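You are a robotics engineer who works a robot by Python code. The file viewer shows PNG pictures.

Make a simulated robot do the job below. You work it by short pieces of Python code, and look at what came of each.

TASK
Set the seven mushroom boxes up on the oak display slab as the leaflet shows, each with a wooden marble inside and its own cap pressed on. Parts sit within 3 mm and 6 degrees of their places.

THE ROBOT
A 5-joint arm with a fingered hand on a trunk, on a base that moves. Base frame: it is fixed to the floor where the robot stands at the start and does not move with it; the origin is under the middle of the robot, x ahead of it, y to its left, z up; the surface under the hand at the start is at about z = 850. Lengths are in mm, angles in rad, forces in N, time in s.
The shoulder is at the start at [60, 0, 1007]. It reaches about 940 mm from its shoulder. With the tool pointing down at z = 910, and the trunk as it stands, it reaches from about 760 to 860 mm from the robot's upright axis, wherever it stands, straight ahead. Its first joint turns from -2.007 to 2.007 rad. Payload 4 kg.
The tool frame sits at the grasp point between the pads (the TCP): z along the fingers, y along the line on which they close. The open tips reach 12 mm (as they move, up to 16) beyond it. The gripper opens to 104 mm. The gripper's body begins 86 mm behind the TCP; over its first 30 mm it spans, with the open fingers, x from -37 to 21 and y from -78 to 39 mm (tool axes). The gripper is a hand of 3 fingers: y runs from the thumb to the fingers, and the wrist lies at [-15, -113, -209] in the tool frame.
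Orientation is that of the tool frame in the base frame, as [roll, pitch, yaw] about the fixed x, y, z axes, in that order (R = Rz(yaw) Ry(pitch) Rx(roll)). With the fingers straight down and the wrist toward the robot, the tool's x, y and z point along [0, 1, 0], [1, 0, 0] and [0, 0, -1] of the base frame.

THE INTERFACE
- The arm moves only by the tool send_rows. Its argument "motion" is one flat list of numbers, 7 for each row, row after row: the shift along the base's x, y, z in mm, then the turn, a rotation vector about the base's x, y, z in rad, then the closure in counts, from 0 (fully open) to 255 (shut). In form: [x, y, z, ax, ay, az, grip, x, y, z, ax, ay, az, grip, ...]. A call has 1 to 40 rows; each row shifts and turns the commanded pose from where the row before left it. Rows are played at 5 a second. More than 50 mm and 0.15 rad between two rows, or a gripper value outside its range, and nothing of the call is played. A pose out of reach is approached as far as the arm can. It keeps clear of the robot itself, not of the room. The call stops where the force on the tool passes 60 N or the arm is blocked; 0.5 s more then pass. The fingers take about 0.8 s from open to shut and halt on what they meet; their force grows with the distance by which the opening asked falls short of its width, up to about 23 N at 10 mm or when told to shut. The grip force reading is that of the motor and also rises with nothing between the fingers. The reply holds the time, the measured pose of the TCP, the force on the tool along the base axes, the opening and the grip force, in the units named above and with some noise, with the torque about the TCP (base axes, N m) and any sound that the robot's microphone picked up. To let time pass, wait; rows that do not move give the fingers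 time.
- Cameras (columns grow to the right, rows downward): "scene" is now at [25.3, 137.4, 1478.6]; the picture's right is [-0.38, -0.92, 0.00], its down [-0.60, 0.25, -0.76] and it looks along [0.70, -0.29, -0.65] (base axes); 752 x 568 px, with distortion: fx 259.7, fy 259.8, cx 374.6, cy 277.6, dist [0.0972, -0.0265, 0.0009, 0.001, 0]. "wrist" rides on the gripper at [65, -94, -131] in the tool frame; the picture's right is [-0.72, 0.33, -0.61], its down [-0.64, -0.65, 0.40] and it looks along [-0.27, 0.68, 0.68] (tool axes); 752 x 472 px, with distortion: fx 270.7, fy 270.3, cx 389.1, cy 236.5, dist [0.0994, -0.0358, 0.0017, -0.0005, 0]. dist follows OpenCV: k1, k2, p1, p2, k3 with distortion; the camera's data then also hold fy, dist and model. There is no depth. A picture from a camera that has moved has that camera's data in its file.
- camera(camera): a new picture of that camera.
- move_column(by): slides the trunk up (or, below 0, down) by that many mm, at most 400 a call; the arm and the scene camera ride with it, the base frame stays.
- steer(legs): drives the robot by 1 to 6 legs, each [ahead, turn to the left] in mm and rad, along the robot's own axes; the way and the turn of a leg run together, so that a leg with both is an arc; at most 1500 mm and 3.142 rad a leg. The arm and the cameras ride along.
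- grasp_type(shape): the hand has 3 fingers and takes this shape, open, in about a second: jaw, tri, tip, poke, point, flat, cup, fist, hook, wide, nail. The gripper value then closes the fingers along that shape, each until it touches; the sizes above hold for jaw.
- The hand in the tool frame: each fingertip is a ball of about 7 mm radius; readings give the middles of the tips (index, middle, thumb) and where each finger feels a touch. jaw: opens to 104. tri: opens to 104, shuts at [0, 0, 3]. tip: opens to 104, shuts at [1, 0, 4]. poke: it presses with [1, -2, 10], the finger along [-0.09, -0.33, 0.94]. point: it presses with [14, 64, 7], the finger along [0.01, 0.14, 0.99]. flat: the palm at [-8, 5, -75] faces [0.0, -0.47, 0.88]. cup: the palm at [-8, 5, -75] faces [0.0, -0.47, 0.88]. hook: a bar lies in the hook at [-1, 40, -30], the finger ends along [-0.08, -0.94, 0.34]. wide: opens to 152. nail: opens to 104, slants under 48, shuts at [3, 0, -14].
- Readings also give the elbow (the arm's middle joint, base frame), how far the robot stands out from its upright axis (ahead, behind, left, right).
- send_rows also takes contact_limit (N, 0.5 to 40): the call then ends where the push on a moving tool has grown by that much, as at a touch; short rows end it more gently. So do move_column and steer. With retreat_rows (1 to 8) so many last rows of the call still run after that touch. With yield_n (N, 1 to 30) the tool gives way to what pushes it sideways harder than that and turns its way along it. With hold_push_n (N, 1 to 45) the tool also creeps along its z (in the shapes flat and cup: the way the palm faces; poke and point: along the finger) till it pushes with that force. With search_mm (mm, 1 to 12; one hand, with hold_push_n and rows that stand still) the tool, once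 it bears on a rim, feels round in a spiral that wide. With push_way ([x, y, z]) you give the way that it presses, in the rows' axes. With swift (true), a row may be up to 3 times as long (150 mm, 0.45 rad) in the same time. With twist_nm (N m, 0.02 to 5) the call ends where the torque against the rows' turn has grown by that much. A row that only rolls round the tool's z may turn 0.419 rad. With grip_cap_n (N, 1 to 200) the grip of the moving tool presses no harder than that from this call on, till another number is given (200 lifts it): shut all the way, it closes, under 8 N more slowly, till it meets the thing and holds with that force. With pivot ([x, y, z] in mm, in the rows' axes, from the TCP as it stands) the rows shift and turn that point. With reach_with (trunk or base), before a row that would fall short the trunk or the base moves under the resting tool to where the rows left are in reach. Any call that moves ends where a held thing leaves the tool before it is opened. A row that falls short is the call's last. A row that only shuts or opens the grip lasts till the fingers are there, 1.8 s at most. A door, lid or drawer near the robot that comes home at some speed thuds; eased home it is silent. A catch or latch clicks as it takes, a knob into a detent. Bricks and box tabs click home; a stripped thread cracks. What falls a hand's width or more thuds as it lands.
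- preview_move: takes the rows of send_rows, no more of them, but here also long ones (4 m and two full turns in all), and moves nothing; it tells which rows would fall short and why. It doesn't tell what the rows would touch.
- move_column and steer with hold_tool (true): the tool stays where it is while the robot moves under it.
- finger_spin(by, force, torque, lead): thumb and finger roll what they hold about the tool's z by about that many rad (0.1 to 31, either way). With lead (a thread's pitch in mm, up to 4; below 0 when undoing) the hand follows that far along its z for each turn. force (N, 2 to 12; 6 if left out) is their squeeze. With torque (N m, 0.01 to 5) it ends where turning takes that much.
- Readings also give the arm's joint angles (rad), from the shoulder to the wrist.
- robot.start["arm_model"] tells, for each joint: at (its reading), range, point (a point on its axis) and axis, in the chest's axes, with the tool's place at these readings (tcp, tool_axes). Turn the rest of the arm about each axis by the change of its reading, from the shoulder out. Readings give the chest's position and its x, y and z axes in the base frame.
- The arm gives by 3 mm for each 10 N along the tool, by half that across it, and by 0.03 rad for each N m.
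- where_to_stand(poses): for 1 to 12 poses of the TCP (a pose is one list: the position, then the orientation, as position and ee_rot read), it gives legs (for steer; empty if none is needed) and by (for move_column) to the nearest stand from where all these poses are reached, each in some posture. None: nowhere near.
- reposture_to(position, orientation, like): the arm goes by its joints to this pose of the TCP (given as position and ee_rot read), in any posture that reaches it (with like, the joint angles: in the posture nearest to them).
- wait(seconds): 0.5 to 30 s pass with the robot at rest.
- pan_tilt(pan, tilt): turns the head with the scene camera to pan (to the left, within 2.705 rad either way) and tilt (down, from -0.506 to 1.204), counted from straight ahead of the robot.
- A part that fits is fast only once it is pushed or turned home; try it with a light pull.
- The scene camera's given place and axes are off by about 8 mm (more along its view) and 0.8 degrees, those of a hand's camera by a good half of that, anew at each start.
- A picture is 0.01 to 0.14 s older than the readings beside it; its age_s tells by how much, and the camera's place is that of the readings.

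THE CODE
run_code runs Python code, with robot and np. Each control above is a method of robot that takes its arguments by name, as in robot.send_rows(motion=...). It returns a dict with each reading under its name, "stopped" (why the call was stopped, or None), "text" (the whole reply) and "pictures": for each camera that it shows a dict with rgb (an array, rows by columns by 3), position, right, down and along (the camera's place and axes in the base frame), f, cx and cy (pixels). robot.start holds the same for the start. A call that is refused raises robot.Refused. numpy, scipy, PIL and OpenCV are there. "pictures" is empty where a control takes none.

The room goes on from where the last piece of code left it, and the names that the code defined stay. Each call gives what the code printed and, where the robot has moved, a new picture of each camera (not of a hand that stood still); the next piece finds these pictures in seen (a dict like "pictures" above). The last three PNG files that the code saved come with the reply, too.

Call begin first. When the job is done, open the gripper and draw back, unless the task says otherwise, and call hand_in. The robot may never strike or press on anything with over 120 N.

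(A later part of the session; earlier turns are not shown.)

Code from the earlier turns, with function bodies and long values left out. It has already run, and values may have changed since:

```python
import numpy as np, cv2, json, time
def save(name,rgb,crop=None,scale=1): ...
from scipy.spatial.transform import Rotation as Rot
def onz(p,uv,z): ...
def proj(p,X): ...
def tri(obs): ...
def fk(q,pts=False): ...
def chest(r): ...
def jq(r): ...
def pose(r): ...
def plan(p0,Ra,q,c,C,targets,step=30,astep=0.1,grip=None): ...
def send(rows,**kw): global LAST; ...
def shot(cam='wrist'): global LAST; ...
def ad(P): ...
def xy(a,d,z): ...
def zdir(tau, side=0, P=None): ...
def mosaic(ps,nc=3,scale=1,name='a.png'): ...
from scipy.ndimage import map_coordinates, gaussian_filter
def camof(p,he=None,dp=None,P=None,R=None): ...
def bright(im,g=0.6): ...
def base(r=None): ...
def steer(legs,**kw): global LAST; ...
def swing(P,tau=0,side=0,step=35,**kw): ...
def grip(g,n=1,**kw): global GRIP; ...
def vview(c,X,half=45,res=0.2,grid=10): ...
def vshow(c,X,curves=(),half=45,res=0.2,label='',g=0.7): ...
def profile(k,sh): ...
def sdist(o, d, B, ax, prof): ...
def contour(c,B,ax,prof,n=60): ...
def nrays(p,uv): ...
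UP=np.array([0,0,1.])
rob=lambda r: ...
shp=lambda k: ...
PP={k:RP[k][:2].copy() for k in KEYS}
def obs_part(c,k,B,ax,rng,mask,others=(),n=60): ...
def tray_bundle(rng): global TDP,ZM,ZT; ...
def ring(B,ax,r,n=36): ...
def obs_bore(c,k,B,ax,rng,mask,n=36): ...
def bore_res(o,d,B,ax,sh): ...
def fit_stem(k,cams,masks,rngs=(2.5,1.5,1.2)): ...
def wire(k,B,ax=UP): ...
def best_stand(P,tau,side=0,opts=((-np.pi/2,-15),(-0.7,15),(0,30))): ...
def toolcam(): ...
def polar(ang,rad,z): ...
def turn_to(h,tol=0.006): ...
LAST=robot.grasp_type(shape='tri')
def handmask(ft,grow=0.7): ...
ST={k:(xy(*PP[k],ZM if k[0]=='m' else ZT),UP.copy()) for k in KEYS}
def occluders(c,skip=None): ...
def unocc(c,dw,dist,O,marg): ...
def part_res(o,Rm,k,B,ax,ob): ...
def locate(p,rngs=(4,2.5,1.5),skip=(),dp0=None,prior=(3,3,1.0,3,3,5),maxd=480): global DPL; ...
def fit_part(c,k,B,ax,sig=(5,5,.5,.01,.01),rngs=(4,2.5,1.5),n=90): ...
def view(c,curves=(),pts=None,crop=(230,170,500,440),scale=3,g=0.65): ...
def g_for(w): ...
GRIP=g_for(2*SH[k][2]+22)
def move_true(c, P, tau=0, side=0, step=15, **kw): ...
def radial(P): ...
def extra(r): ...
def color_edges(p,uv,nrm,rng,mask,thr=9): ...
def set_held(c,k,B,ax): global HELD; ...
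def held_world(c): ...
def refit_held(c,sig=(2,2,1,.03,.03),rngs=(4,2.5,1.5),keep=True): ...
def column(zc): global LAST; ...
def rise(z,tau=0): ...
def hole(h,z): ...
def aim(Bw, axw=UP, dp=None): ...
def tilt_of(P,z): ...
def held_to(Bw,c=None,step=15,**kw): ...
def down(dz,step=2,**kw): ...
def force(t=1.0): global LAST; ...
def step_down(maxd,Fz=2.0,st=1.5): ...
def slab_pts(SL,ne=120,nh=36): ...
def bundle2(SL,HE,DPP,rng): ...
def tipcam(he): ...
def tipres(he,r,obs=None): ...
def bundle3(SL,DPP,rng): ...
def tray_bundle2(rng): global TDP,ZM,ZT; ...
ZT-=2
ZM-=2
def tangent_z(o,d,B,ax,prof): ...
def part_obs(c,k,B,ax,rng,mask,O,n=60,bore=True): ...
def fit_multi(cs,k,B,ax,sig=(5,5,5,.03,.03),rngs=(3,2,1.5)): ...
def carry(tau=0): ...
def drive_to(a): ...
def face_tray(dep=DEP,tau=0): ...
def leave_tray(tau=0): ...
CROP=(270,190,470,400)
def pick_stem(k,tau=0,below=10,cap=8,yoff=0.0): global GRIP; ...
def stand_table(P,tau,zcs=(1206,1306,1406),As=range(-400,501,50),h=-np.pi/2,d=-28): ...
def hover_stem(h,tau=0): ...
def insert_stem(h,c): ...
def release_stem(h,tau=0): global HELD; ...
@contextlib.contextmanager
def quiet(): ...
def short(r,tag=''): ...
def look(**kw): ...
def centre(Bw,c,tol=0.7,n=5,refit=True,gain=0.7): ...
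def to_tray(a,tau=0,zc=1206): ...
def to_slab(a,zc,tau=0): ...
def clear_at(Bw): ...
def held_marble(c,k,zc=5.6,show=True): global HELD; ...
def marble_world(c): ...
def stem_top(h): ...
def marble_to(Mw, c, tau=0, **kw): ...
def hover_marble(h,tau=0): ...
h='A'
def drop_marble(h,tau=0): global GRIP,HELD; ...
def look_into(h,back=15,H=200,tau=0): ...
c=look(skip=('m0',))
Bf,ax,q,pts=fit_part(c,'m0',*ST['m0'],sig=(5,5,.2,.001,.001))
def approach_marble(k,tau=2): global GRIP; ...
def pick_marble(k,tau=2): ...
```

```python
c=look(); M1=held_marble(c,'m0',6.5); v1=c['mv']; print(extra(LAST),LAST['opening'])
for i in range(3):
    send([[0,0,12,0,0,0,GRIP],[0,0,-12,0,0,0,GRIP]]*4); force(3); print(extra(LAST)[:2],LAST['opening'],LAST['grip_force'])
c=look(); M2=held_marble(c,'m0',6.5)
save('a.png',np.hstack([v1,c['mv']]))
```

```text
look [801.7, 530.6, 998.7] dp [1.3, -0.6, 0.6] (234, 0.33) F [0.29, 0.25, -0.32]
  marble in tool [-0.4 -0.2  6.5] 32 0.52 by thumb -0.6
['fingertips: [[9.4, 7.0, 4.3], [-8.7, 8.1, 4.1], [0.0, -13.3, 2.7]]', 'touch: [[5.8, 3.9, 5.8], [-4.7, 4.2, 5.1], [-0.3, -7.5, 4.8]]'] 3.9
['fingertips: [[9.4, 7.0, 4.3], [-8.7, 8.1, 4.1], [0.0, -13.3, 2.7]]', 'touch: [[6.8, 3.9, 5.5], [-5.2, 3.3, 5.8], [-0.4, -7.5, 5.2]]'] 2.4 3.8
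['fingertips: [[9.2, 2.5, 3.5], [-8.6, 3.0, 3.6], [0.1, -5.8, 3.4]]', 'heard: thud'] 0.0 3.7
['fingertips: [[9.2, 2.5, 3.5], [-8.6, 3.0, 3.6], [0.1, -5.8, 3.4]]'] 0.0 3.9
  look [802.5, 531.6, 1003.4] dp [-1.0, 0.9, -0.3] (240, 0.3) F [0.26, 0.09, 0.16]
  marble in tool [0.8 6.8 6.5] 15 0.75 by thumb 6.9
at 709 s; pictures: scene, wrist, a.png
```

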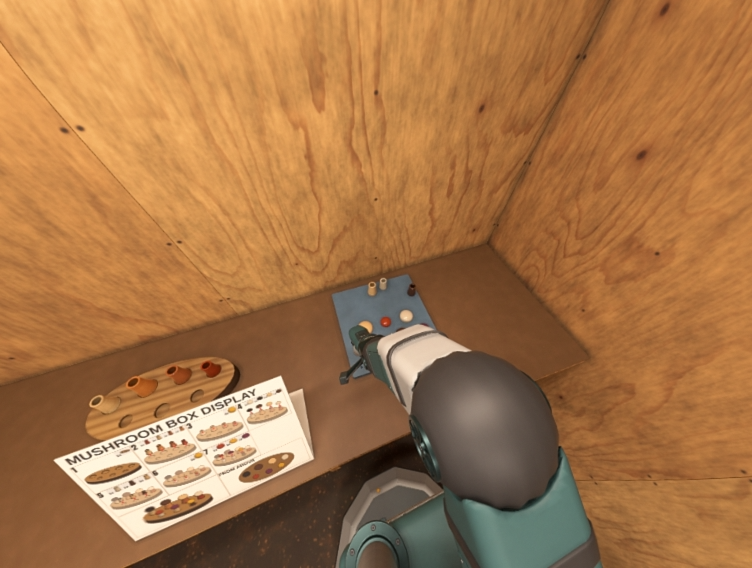

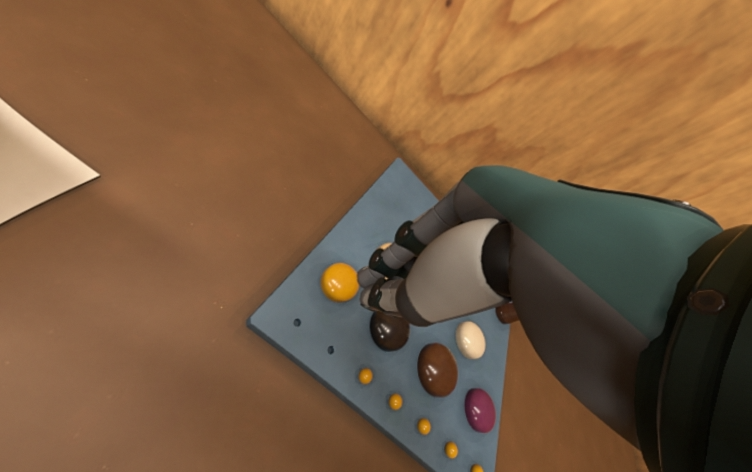

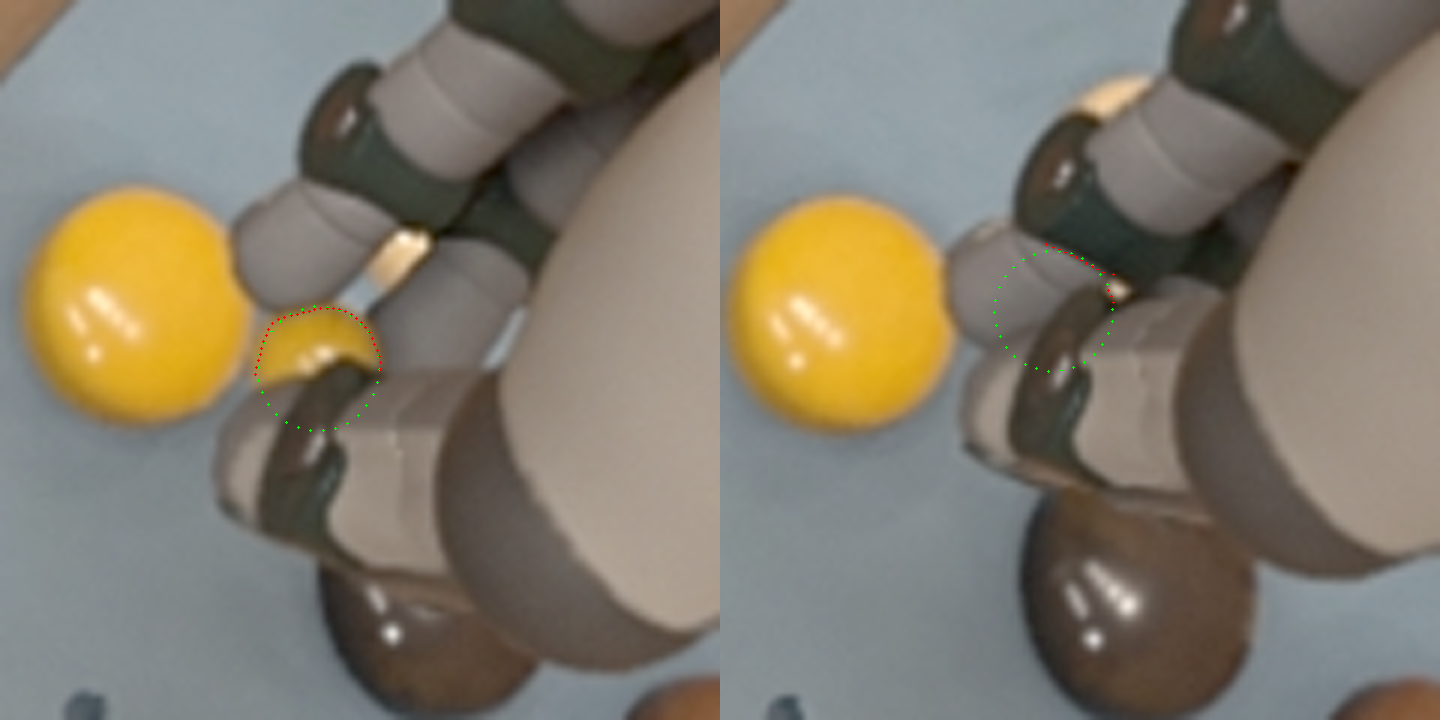

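```python
HELD=None
Sa=shot('scene'); v1=cv2.resize(bright(Sa['rgb'])[450:568,320:460],None,fx=6,fy=6,interpolation=cv2.INTER_CUBIC)
robot.pan_tilt(pan=1.5,tilt=1.2); Sb=shot('scene')
save('a.png',v1); save('b.png',bright(Sb['rgb']),None,2)
print(LAST['text'])
```

```text
t: 713.1
position: [763.9, -587.9, 1003.7]
ee_rot: [-3.105, 0.002, 1.935]
wrist_force: [0.5, 0.6, 0.2]
mean force: [-0.47, 0.18, 0.01]
wrist_torque: [-0.02, -0.01, 0.03]
opening: 0.0
grip_force: 4.6
shape: tri
fingertips: [[9.2, 2.5, 3.5], [-8.6, 3.0, 3.6], [0.1, -5.8, 3.4]]
joint angles: [-1.588, 0.761, 0.0, 1.969, 0.0, -0.197, -0.002]
elbow: [502.4, -700.0, 1526.2]
trunk travel left (down, up): [-819.0, 171.0]
robot x, y, heading: [240.3, -739.8, -1.226]
stands out: [286.0, 286.0, 590.0, 326.0]
chest position: [239.8, -738.3, 1306.9]
chest axes: [[0.34, -0.9404, 0.0], [0.9404, 0.34, -0.0003], [0.0002, 0.0001, 1.0]]
head pan, tilt: [1.499, 1.199]
at 713 s; pictures: scene, wrist, a.png, b.png
```

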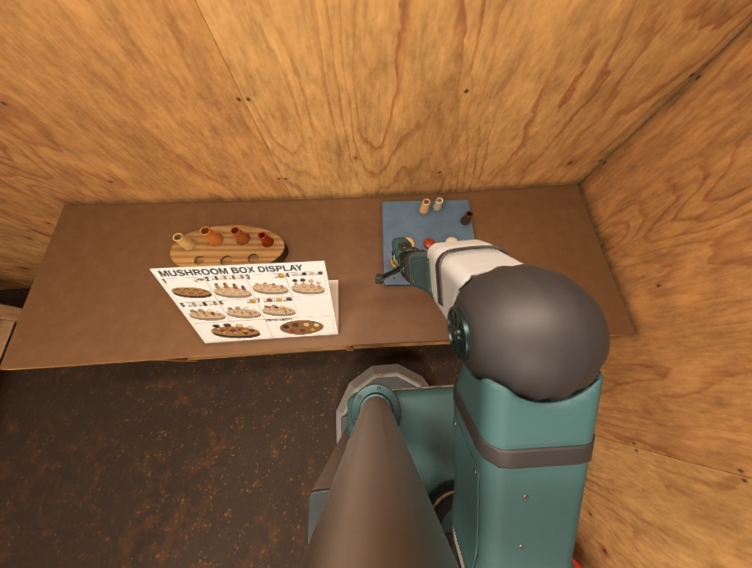

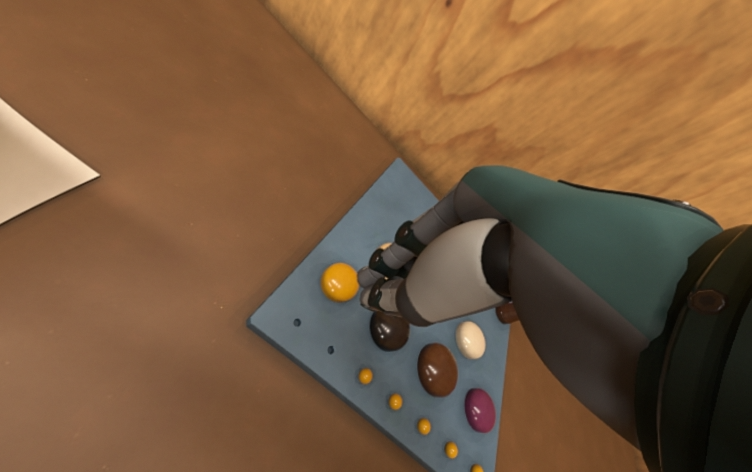

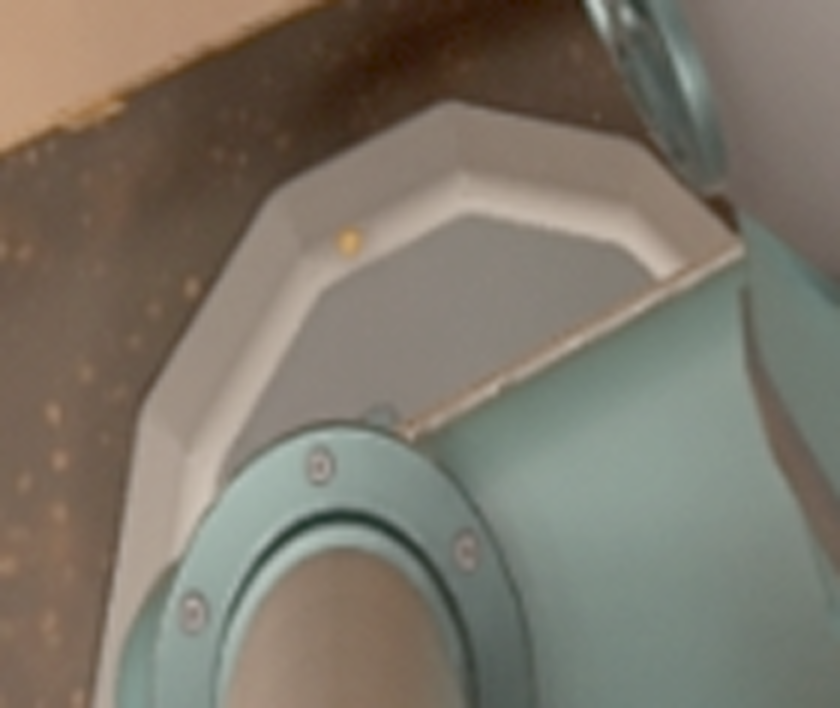

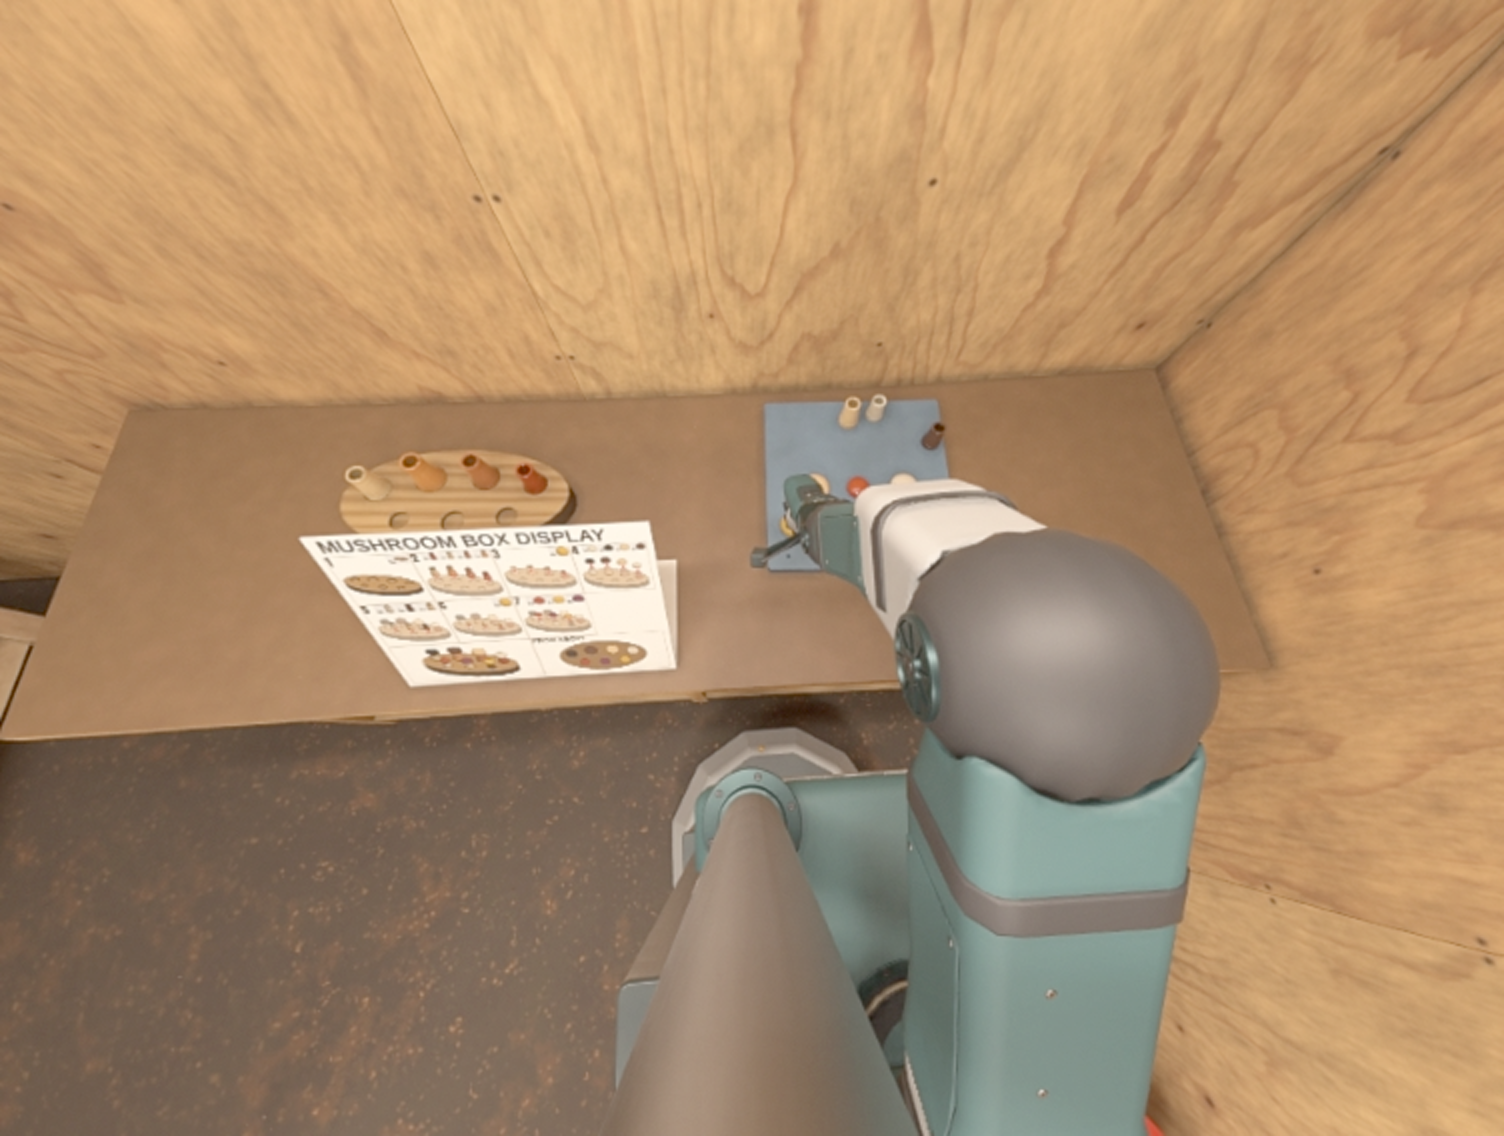

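```python
grip(g_for(25),2)
MV=[]
for P in [(800,410,930),(950,380,930)]:
    swing(xy(P[0],P[1],1000),0,step=25); swing(xy(*P),0,step=25); MV.append(shot())
def rob_frame(X,r=None):
    r=LAST if r is None else r; x,y,h=r['robot x, y, heading']; d=np.array(X,float)-[x,y,0]; return d@Rot.from_rotvec([0,0,h]).as_matrix()
X0=onz(Sb,(380.3,374),190)[0]; print(ad(X0),rob_frame(X0))
L=[]
for p in MV:
    c=camof(p); im,pj,el=vview(c,X0,150,0.4); L.append(bright(im,0.55))
mosaic(L,2)
```

```text
[cl 146] ad[798.7, 408.9, 1000.7] t 718.1 z 1000.7 F [1.2, 0.0, 0.1] open 23.5 gf 0.0  
[cl 179] ad[801.8, 409.4, 927.8] t 719.3 z 927.8 F [-0.1, -0.4, -0.8] open 23.5 gf 0.0  
[cl 193] ad[948.7, 381.6, 1001.6] t 721.6 z 1001.6 F [-0.2, -0.1, -0.6] open 23.5 gf 0.1  
[cl 272] ad[950.0, 377.1, 927.0] t 722.6 z 927.0 F [0.7, 0.7, -0.4] open 23.5 gf 0.0  
[749.54 250.15 190.  ] [-24.31 262.91 190.  ]
at 723 s; pictures: scene, wrist, a.png
```

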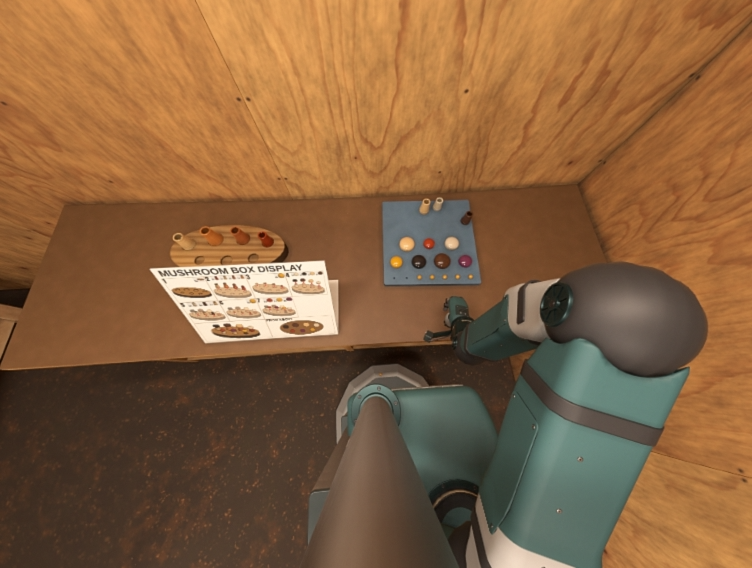

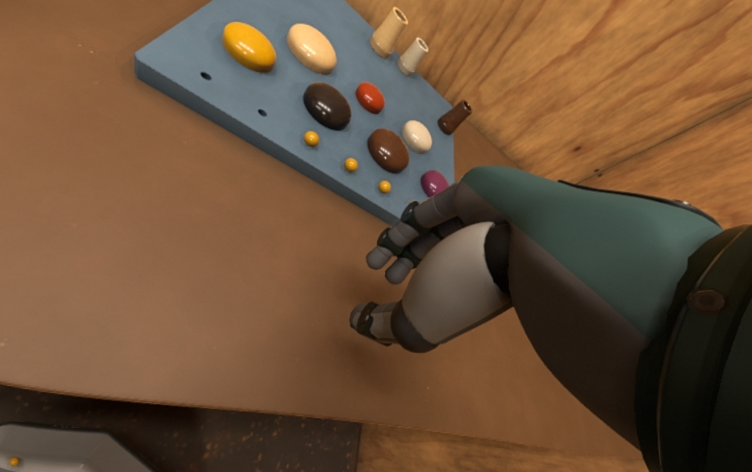

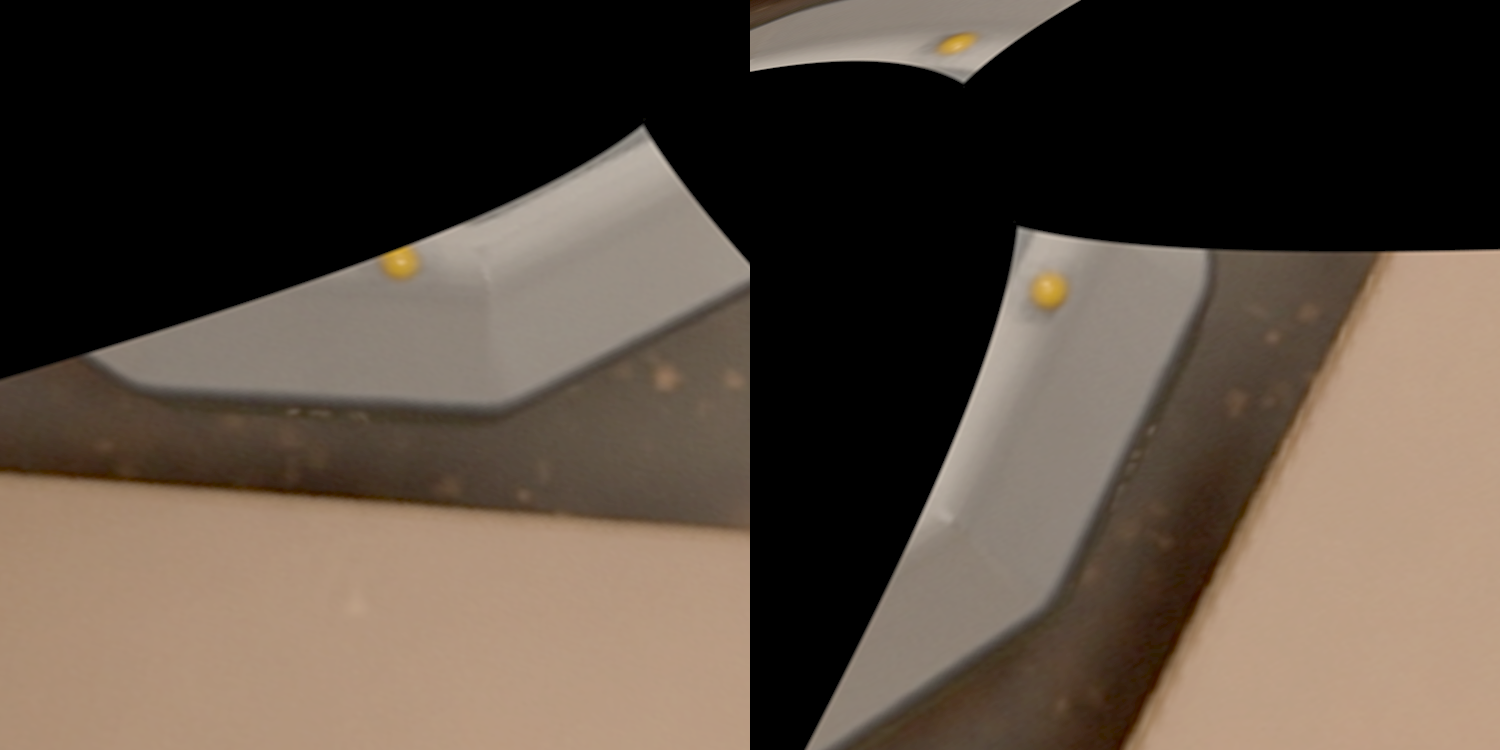

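```python
for P,tau in [((830,380,1000),25),((960,340,980),30)]:
    swing(xy(P[0],P[1],P[2]),tau,step=25); MV.append(shot())
def yellow_spot(p,uv0,rad=12):
    a=p['rgb'].astype(float); s_=(a[...,0]+a[...,1])/2-a[...,2]; x0,y0=int(uv0[0]),int(uv0[1])
    xa,ya=max(0,x0-rad),max(0,y0-rad); w=s_[ya:y0+rad+1,xa:x0+rad+1]; j=np.unravel_index(gaussian_filter(w,1).argmax(),w.shape)
    yy,xx=np.mgrid[:w.shape[0],:w.shape[1]]; ww=np.clip(w-(np.median(w)+w.max())/2*0.8,0,None)*(np.hypot(yy-j[0],xx-j[1])<9)
    return np.array([xa+(xx*ww).sum()/ww.sum(),ya+(yy*ww).sum()/ww.sum()]),w.max()-np.median(w)
ob=[]
for p in MV[1:]:
    c=camof(p); u=proj(c,X0)[0]; uv,st=yellow_spot(p,u,14); print(u,uv,st); ob.append((c,uv))
XM,e=tri(ob); print(ad(XM),rob_frame(XM),e)
L=[]
for p in MV[2:]:
    c=camof(p); im,pj,el=vview(c,XM,200,0.5); L.append(bright(im,0.55))
mosaic(L,2)
```

```text
[cl 205] ad[828.5, 383.1, 1002.0] t 725.6 z 1002.0 F [0.5, 0.3, -0.9] open 23.5 gf 0.1  
[cl 216] ad[958.0, 339.5, 981.9] t 727.7 z 981.9 F [0.5, -0.8, 0.8] open 23.5 gf 0.1  
[ 37.7  436.01] [ 26.75 438.16] 2.5
[232.42 285.24] [218.33 296.01] 62.5
[216.08 257.35] [202.32 269.99] 53.0
[755.56 240.41 359.64] [-18.44 253.08 359.64] [array([-10.4,  12.1]), array([ 6.1, -0.4]), array([-0.7, -4.3])]
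at 728 s; pictures: scene, wrist, a.png
```

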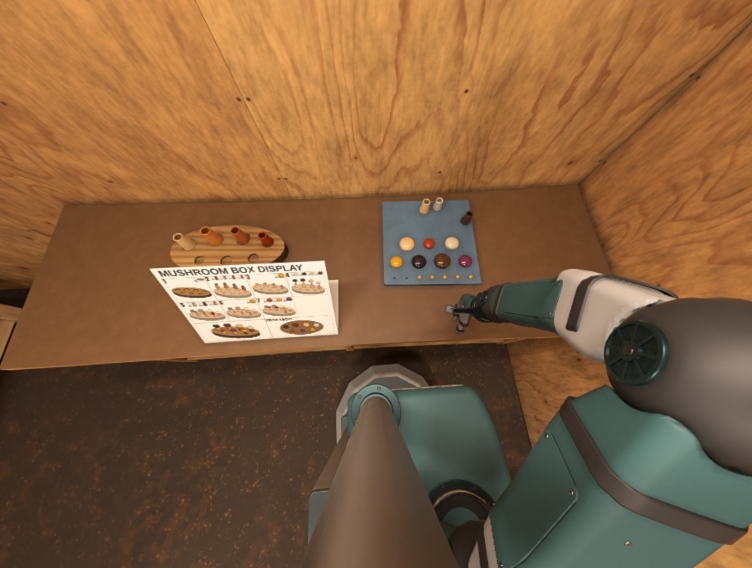

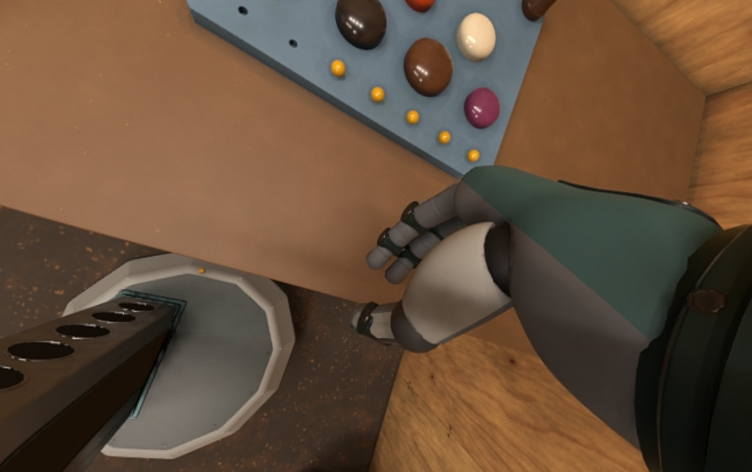

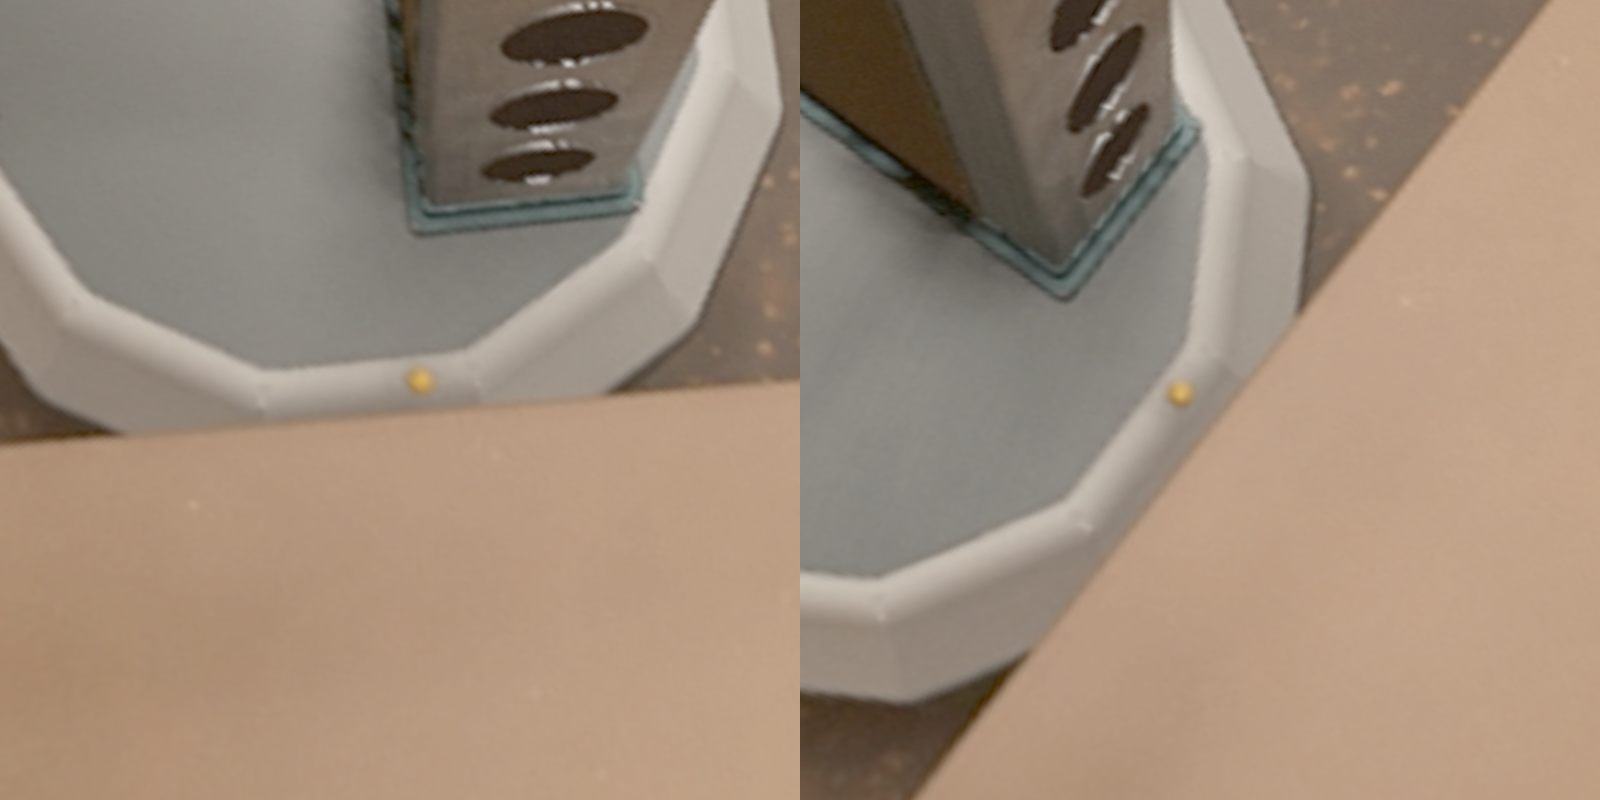

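```python
ob[0]=(ob[0][0],yellow_spot(MV[1],(14,461),8)[0])
XM,e=tri(ob); print(ad(XM),rob_frame(XM),e)
MR=rob_frame(XM)
def rob_world(Xr,r=None):
    r=LAST if r is None else r; x,y,h=r['robot x, y, heading']; return Rot.from_rotvec([0,0,h]).apply(Xr)+[x,y,0]
def track():
    global MR
    p=shot(); c=camof(p); u=proj(c,rob_world(MR))[0]; uv,st=yellow_spot(p,u,14)
    Xn=rob_frame(onz(c,uv,MR[2])[0]); print('   marble px',uv.round(1),'strength',st,'robot frame',Xn.round(1))
    if st>25: MR=Xn
    return st>25,c
track()
steer([[0,0.03]],contact_limit=10); track()
force(2); track()
```

```text
[742.93 215.98 257.26] [-31.43 228.84 257.26] [array([ 0.4, -0.7]), array([-0.4,  0.2]), array([0. , 0.1])]
   marble px [201.1 270.2] strength 85.0 robot frame [-33.7 227.8 257.3]
steer [[0.0, 0.03]] -> [775.631, -12.386, -1.521]  [633.8, -785.0, 980.4] 729.5
   marble px [201.1 270.2] strength 88.5 robot frame [-29.4 228.5 257.3]
   marble px [201.1 270.2] strength 86.0 robot frame [-29.5 228.8 257.3]
at 733 s; pictures: scene, wrist
```

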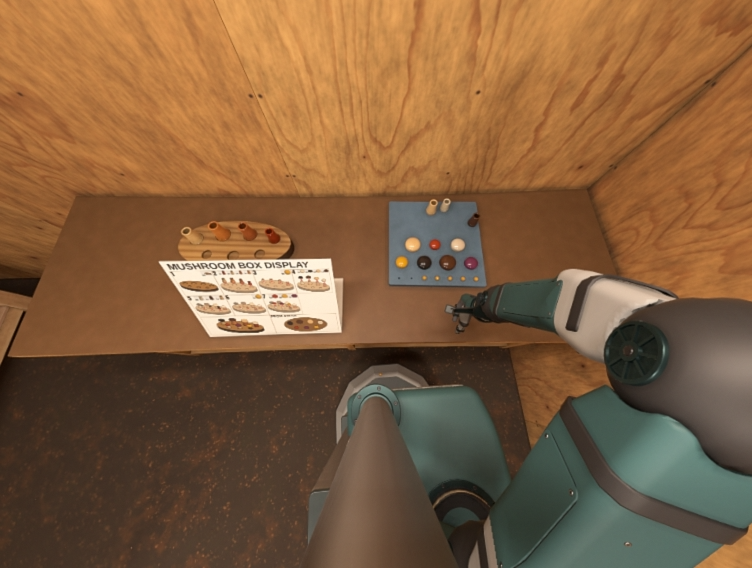

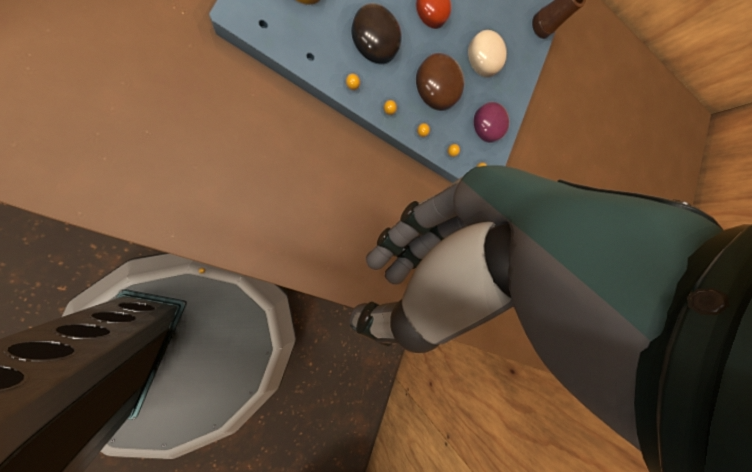

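```python
with quiet():
    swing(xy(1000,420,1100),10,step=25); swing(polar(0.9,540,1230),0,step=25); swing(polar(0,520,1230),0,step=25)
def strack():
    p=shot('scene'); uv,st=yellow_spot(p,SU,7); print('   scene px',uv.round(1),st); return uv,st,p
SU=(380.3,374)
uv0,st,p=strack()
for i in range(8):
    e=0-base()[2]
    if abs(e)<0.03: break
    steer([[0,min(e,0.1 if i==0 else 0.25)]],contact_limit=10); uv,st,p=strack()
    if np.linalg.norm(uv-uv0)>0.8 or st<15: break
save('a.png',bright(p['rgb']),(320,340,440,440),7)
```

```text
scene px [380.1 374. ] 34.5
steer [[0.0, 0.1]] -> [774.502, -15.065, -1.421]  [507.3, -1253.7, 1231.8] 743.6
   scene px [380.1 373.9] 37.0
steer [[0.0, 0.25]] -> [775.542, -11.721, -1.162]  [630.1, -1167.3, 1231.2] 746.7
   scene px [380. 374.] 38.0
steer [[0.0, 0.25]] -> [774.921, -14.151, -0.914]  [723.9, -1058.5, 1232.3] 749.7
   scene px [379.7 374.1] 35.0
steer [[0.0, 0.25]] -> [774.06, -11.108, -0.662]  [790.5, -924.6, 1233.1] 752.9
   scene px [379.5 374. ] 37.0
steer [[0.0, 0.25]] -> [778.826, -12.318, -0.405]  [819.9, -780.2, 1232.4] 755.9
   scene px [379.4 374. ] 38.5
steer [[0.0, 0.25]] -> [772.429, -13.404, -0.155]  [812.0, -638.3, 1231.4] 758.9
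   scene px [379.3 373.9] 40.5
at 759 s; pictures: scene, wrist, a.png
```

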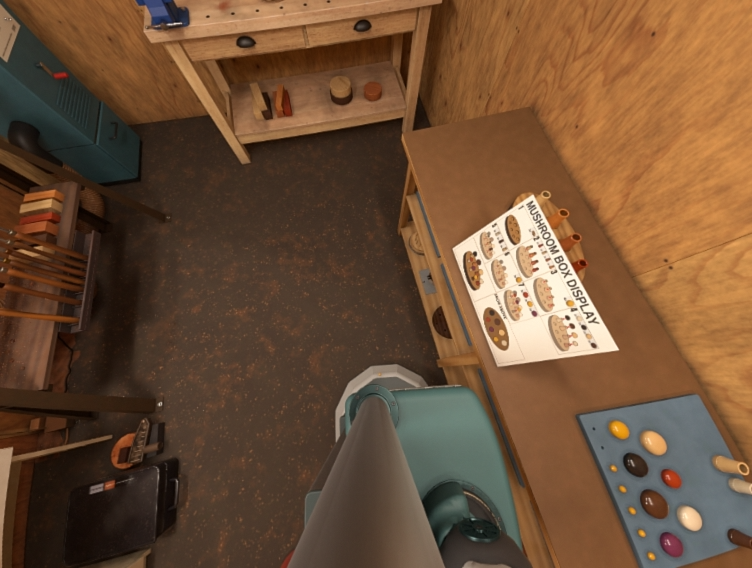

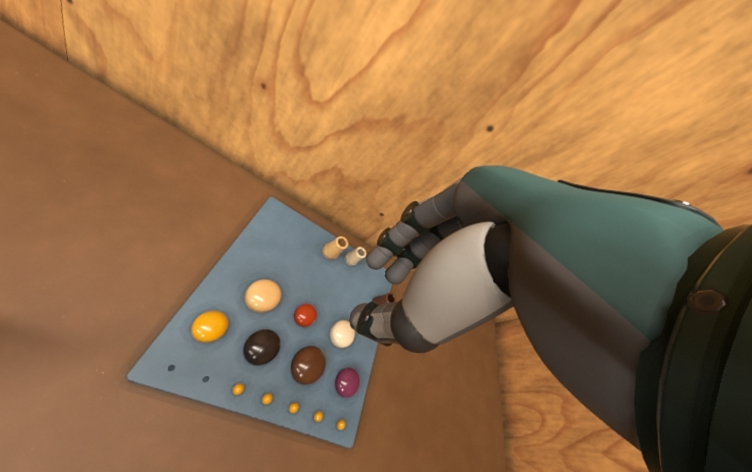

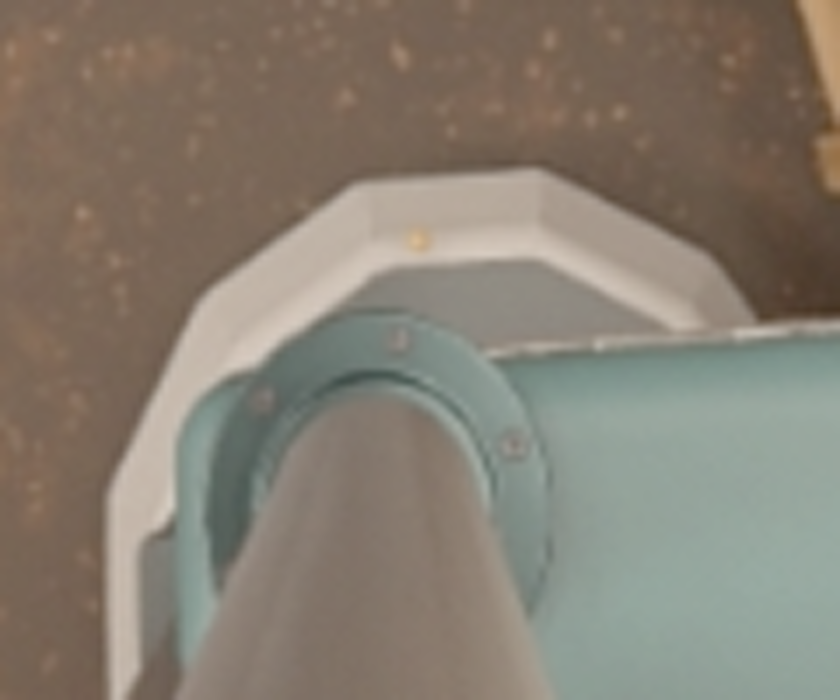

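```python
print('lathe feet, case',ad(onz(p,[(168,218),(160,404),(178,460),(178,530),(165,430),(248,163)],0)).round())
uv0=uv
for i in range(4):
    steer([[-100,0]],contact_limit=10); SU=uv; uv,st,p=strack()
    if np.linalg.norm(uv-SU)>1.5 or st<15: break
print(base())
```

```text
lathe feet, case [[ -944. -1277.     0.]
 [  355. -1256.     0.]
 [  658. -1143.    -0.]
 [  954. -1124.     0.]
 [  496. -1219.     0.]
 [-1364.  -673.     0.]]
steer [[-100, 0]] -> [761.198, -110.08, -0.162]  [714.2, -655.1, 1230.3] 762.0
   scene px [379.3 373.8] 41.0
steer [[-100, 0]] -> [744.265, -207.975, -0.156]  [617.1, -671.2, 1231.0] 765.2
   scene px [379.3 373.9] 41.0
steer [[-100, 0]] -> [728.873, -306.926, -0.158]  [520.2, -686.5, 1231.5] 768.4
   scene px [379.3 373.9] 43.5
steer [[-100, 0]] -> [714.189, -400.412, -0.155]  [422.9, -702.7, 1232.9] 771.4
   scene px [379.3 373.9] 43.0
[ 714.25 -400.22   -0.15]
at 772 s; pictures: scene, wrist
```

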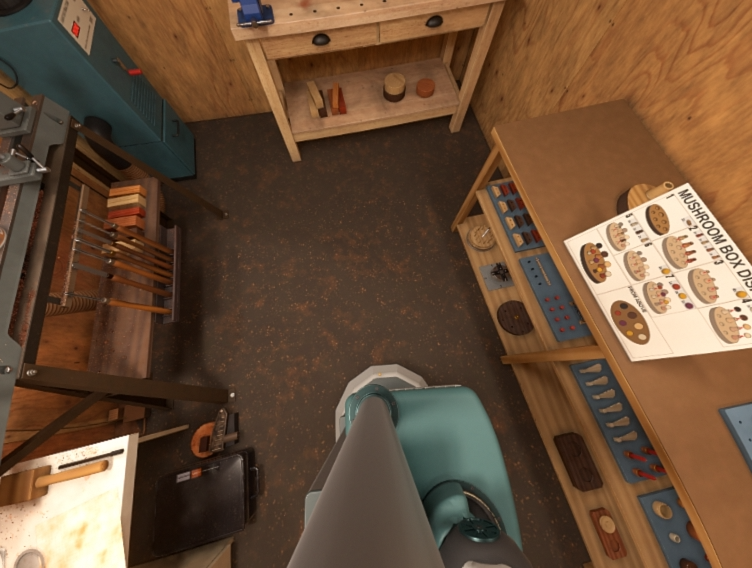

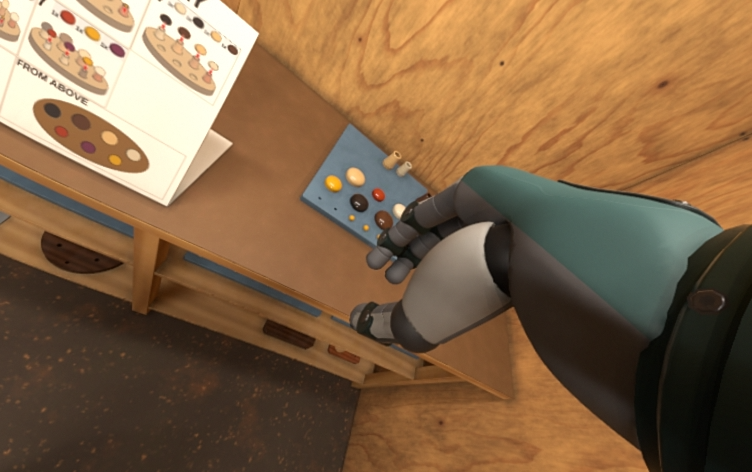

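```python
with quiet(): swing(polar(np.pi/2,520,1230),0,step=30)
def column(zc):
    global LAST
    for _ in range(3):
        by=float(np.clip(zc-LAST['chest position'][2],-400,400))
        if abs(by)>8: LAST=robot.move_column(by=by); print('column',LAST['chest position'],LAST['position'],LAST['stopped'] or ''); assert not LAST['stopped']
column(860)
swing(polar(np.pi/2,470,620),35,step=30)
ok,c=track()
save('a.png',bright(c['rgb']),None,2); print(LAST['text'])
```

```text
column [-147.6, -805.8, 908.6] [-182.0, -281.1, 833.6] 
column [-146.8, -805.2, 857.6] [-182.4, -281.6, 783.0] 
[cl 550] ad[258.2, -268.1, 617.1] t 786.8 z 617.1 F [-1.3, 0.3, 0.0] open 23.5 gf 0.0  
   marble px [176.5 328. ] strength 158.0 robot frame [-29.6 226.7 257.3]
t: 787.3
position: [-170.0, -331.1, 617.1]
ee_rot: [-2.529, 0.003, -2.961]
wrist_force: [0.1, 0.1, 0.1]
mean force: [-0.12, -0.32, -0.17]
wrist_torque: [0.01, 0.01, -0.03]
opening: 23.5
grip_force: 0.1
shape: tri
fingertips: [[8.9, 19.1, 3.8], [-9.1, 19.7, 4.1], [-0.5, -21.4, 2.7]]
joint angles: [-1.539, 0.672, 0.0, 1.766, 0.0, 0.67, -0.035]
elbow: [-122.7, -557.8, 1101.7]
trunk travel left (down, up): [-371.0, 619.0]
robot x, y, heading: [-147.1, -805.4, 0.175]
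stands out: [286.0, 286.0, 556.0, 326.0]
chest position: [-146.8, -805.2, 857.6]
chest axes: [[0.9843, 0.1763, 0.0], [-0.1763, 0.9843, -0.0003], [-0.0001, 0.0003, 1.0]]
head pan, tilt: [1.499, 1.199]
at 787 s; pictures: scene, wrist, a.png
```

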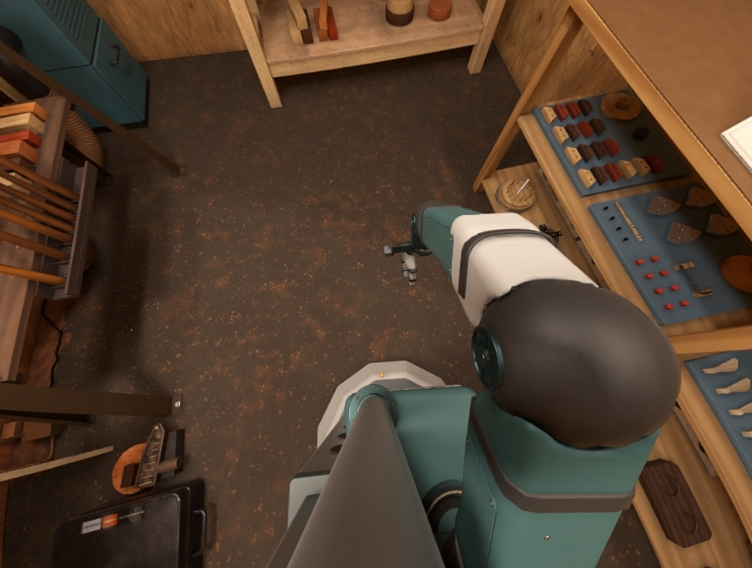

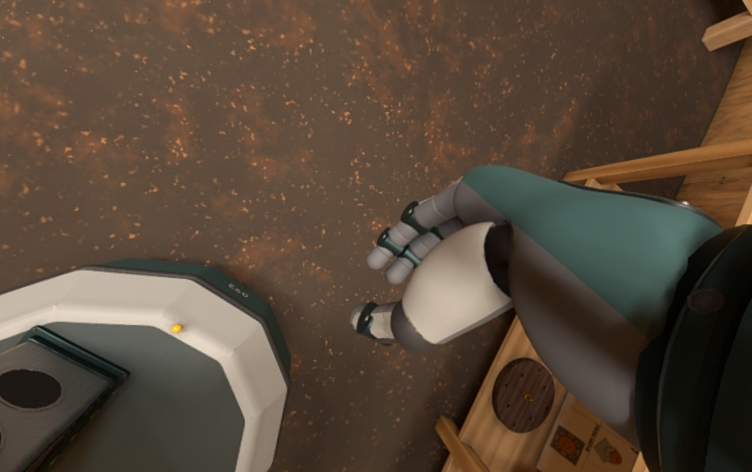

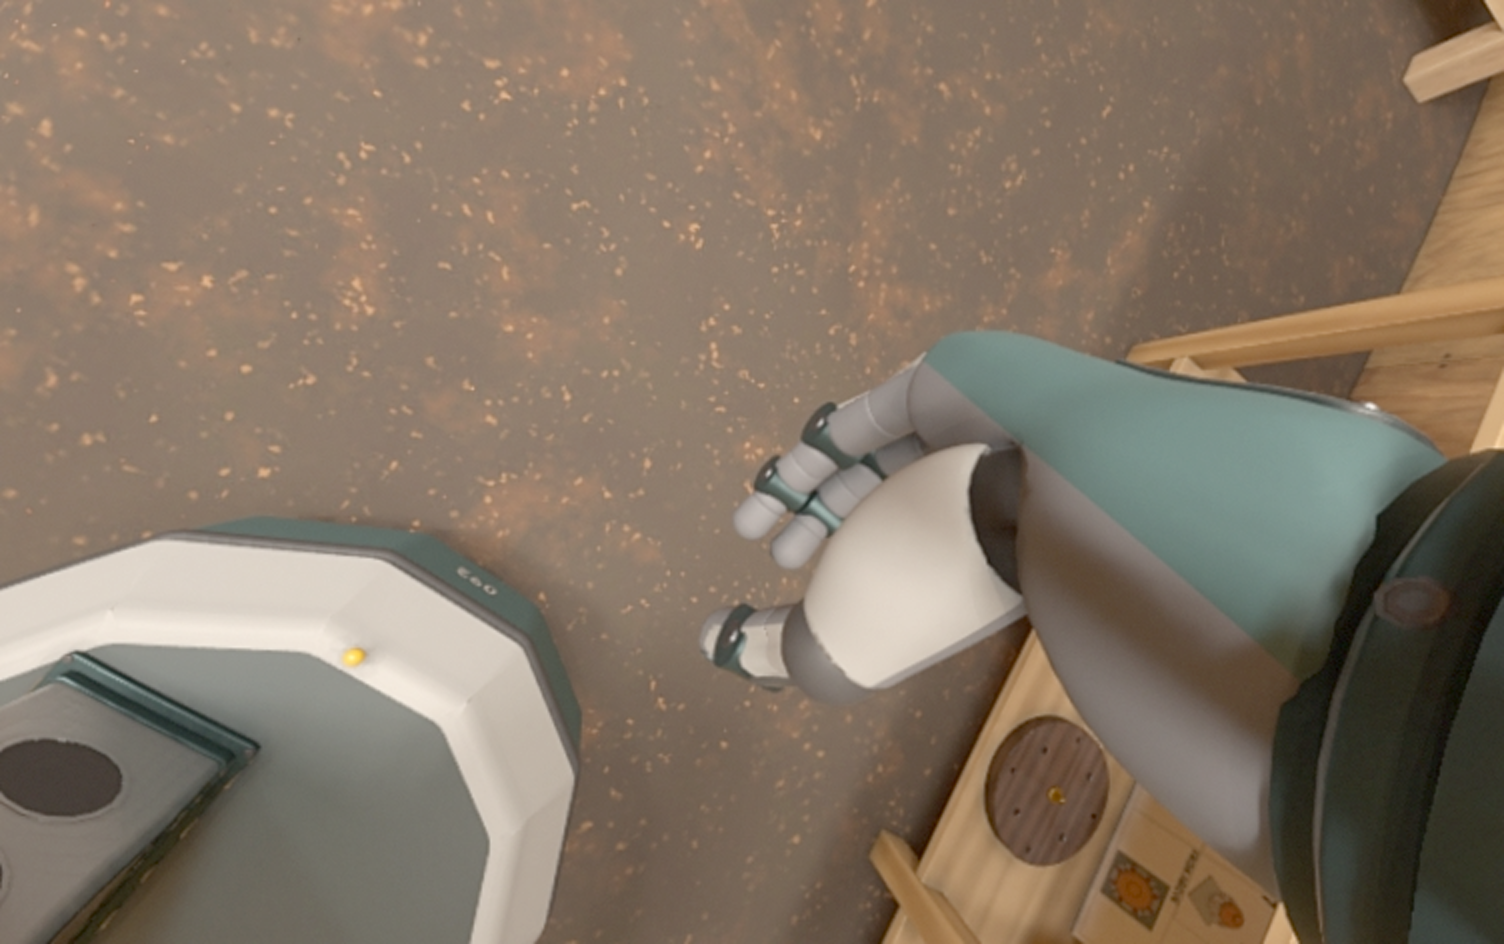

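```python
def rows_for(T,step=45):
    r=LAST;p0,Ra=pose(r);c,C=chest(r);q=jq(r);rows=[];PS=[]
    for X,z in T:
        rw,q=plan(p0,Ra,q,c,C,[(X,z)],step,0.14); 
        for w in rw: p0=p0+np.array(w[:3]); PS.append(p0)
        rows+=rw; Ra=C@fk(q)[1]
    return rows,q,PS
def preview(T,step=45):
    rows,q,PS=rows_for(T,step); r=robot.preview_move(motion=[float(x) for w in rows for x in w]); print(len(rows),'q',q); print(r['text']); return PS
Mw=rob_world(MR)
for tau in (37,15):
    T=[(Mw+[0,0,z]+radial(Mw)*o,zdir(tau,0,Mw)) for z,o in [(250,120),(150,0),(100,0),(80,0),(60,0),(50,0),(40,0),(30,0),(20,0),(15,0),(10,0),(5,0)]]
    try:
        PS=preview(T); print([ (i+1,round(p[2]-Mw[2])) for i,p in enumerate(PS)])
    except Exception as ex: print(ex)
```

```text
20 q [-1.89  1.49  1.93 -0.28 -0.05]
would fall short: row 4, 5 (row 4: the arm would meet the robot's body; short by 6.0 mm and 0.017 rad; no clear posture reaches the last pose from here; it does with the base -300.0 mm ahead and 0.0 to the left; with reach_with the robot looks for a place from which the rows are in reach)
fingertips at the last pose, as now bent (base frame): [[-229.0, -582.0, 250.0], [-214.0, -571.0, 250.0], [-205.0, -603.0, 275.0]]
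[(1, 338), (2, 316), (3, 294), (4, 272), (5, 250), (6, 225), (7, 200), (8, 175), (9, 150), (10, 125), (11, 100), (12, 80), (13, 60), (14, 50), (15, 40), (16, 30), (17, 20), (18, 15), (19, 10), (20, 5)]
20 q [-1.89  1.58  2.1  -0.93 -0.03]
would fall short: row 4, 5, 9, 10, 11 (row 4: the arm would meet the robot's body; short by 4.0 mm and 0.017 rad; no clear posture reaches the last pose from here; with reach_with the robot looks for a place from which the rows are in reach)
fingertips at the last pose, as now bent (base frame): [[-231.0, -577.0, 256.0], [-216.0, -567.0, 256.0], [-204.0, -606.0, 267.0]]
[(1, 338), (2, 316), (3, 294), (4, 272), (5, 250), (6, 225), (7, 200), (8, 175), (9, 150), (10, 125), (11, 100), (12, 80), (13, 60), (14, 50), (15, 40), (16, 30), (17, 20), (18, 15), (19, 10), (20, 5)]
at 787 s; pictures: scene, wrist
```

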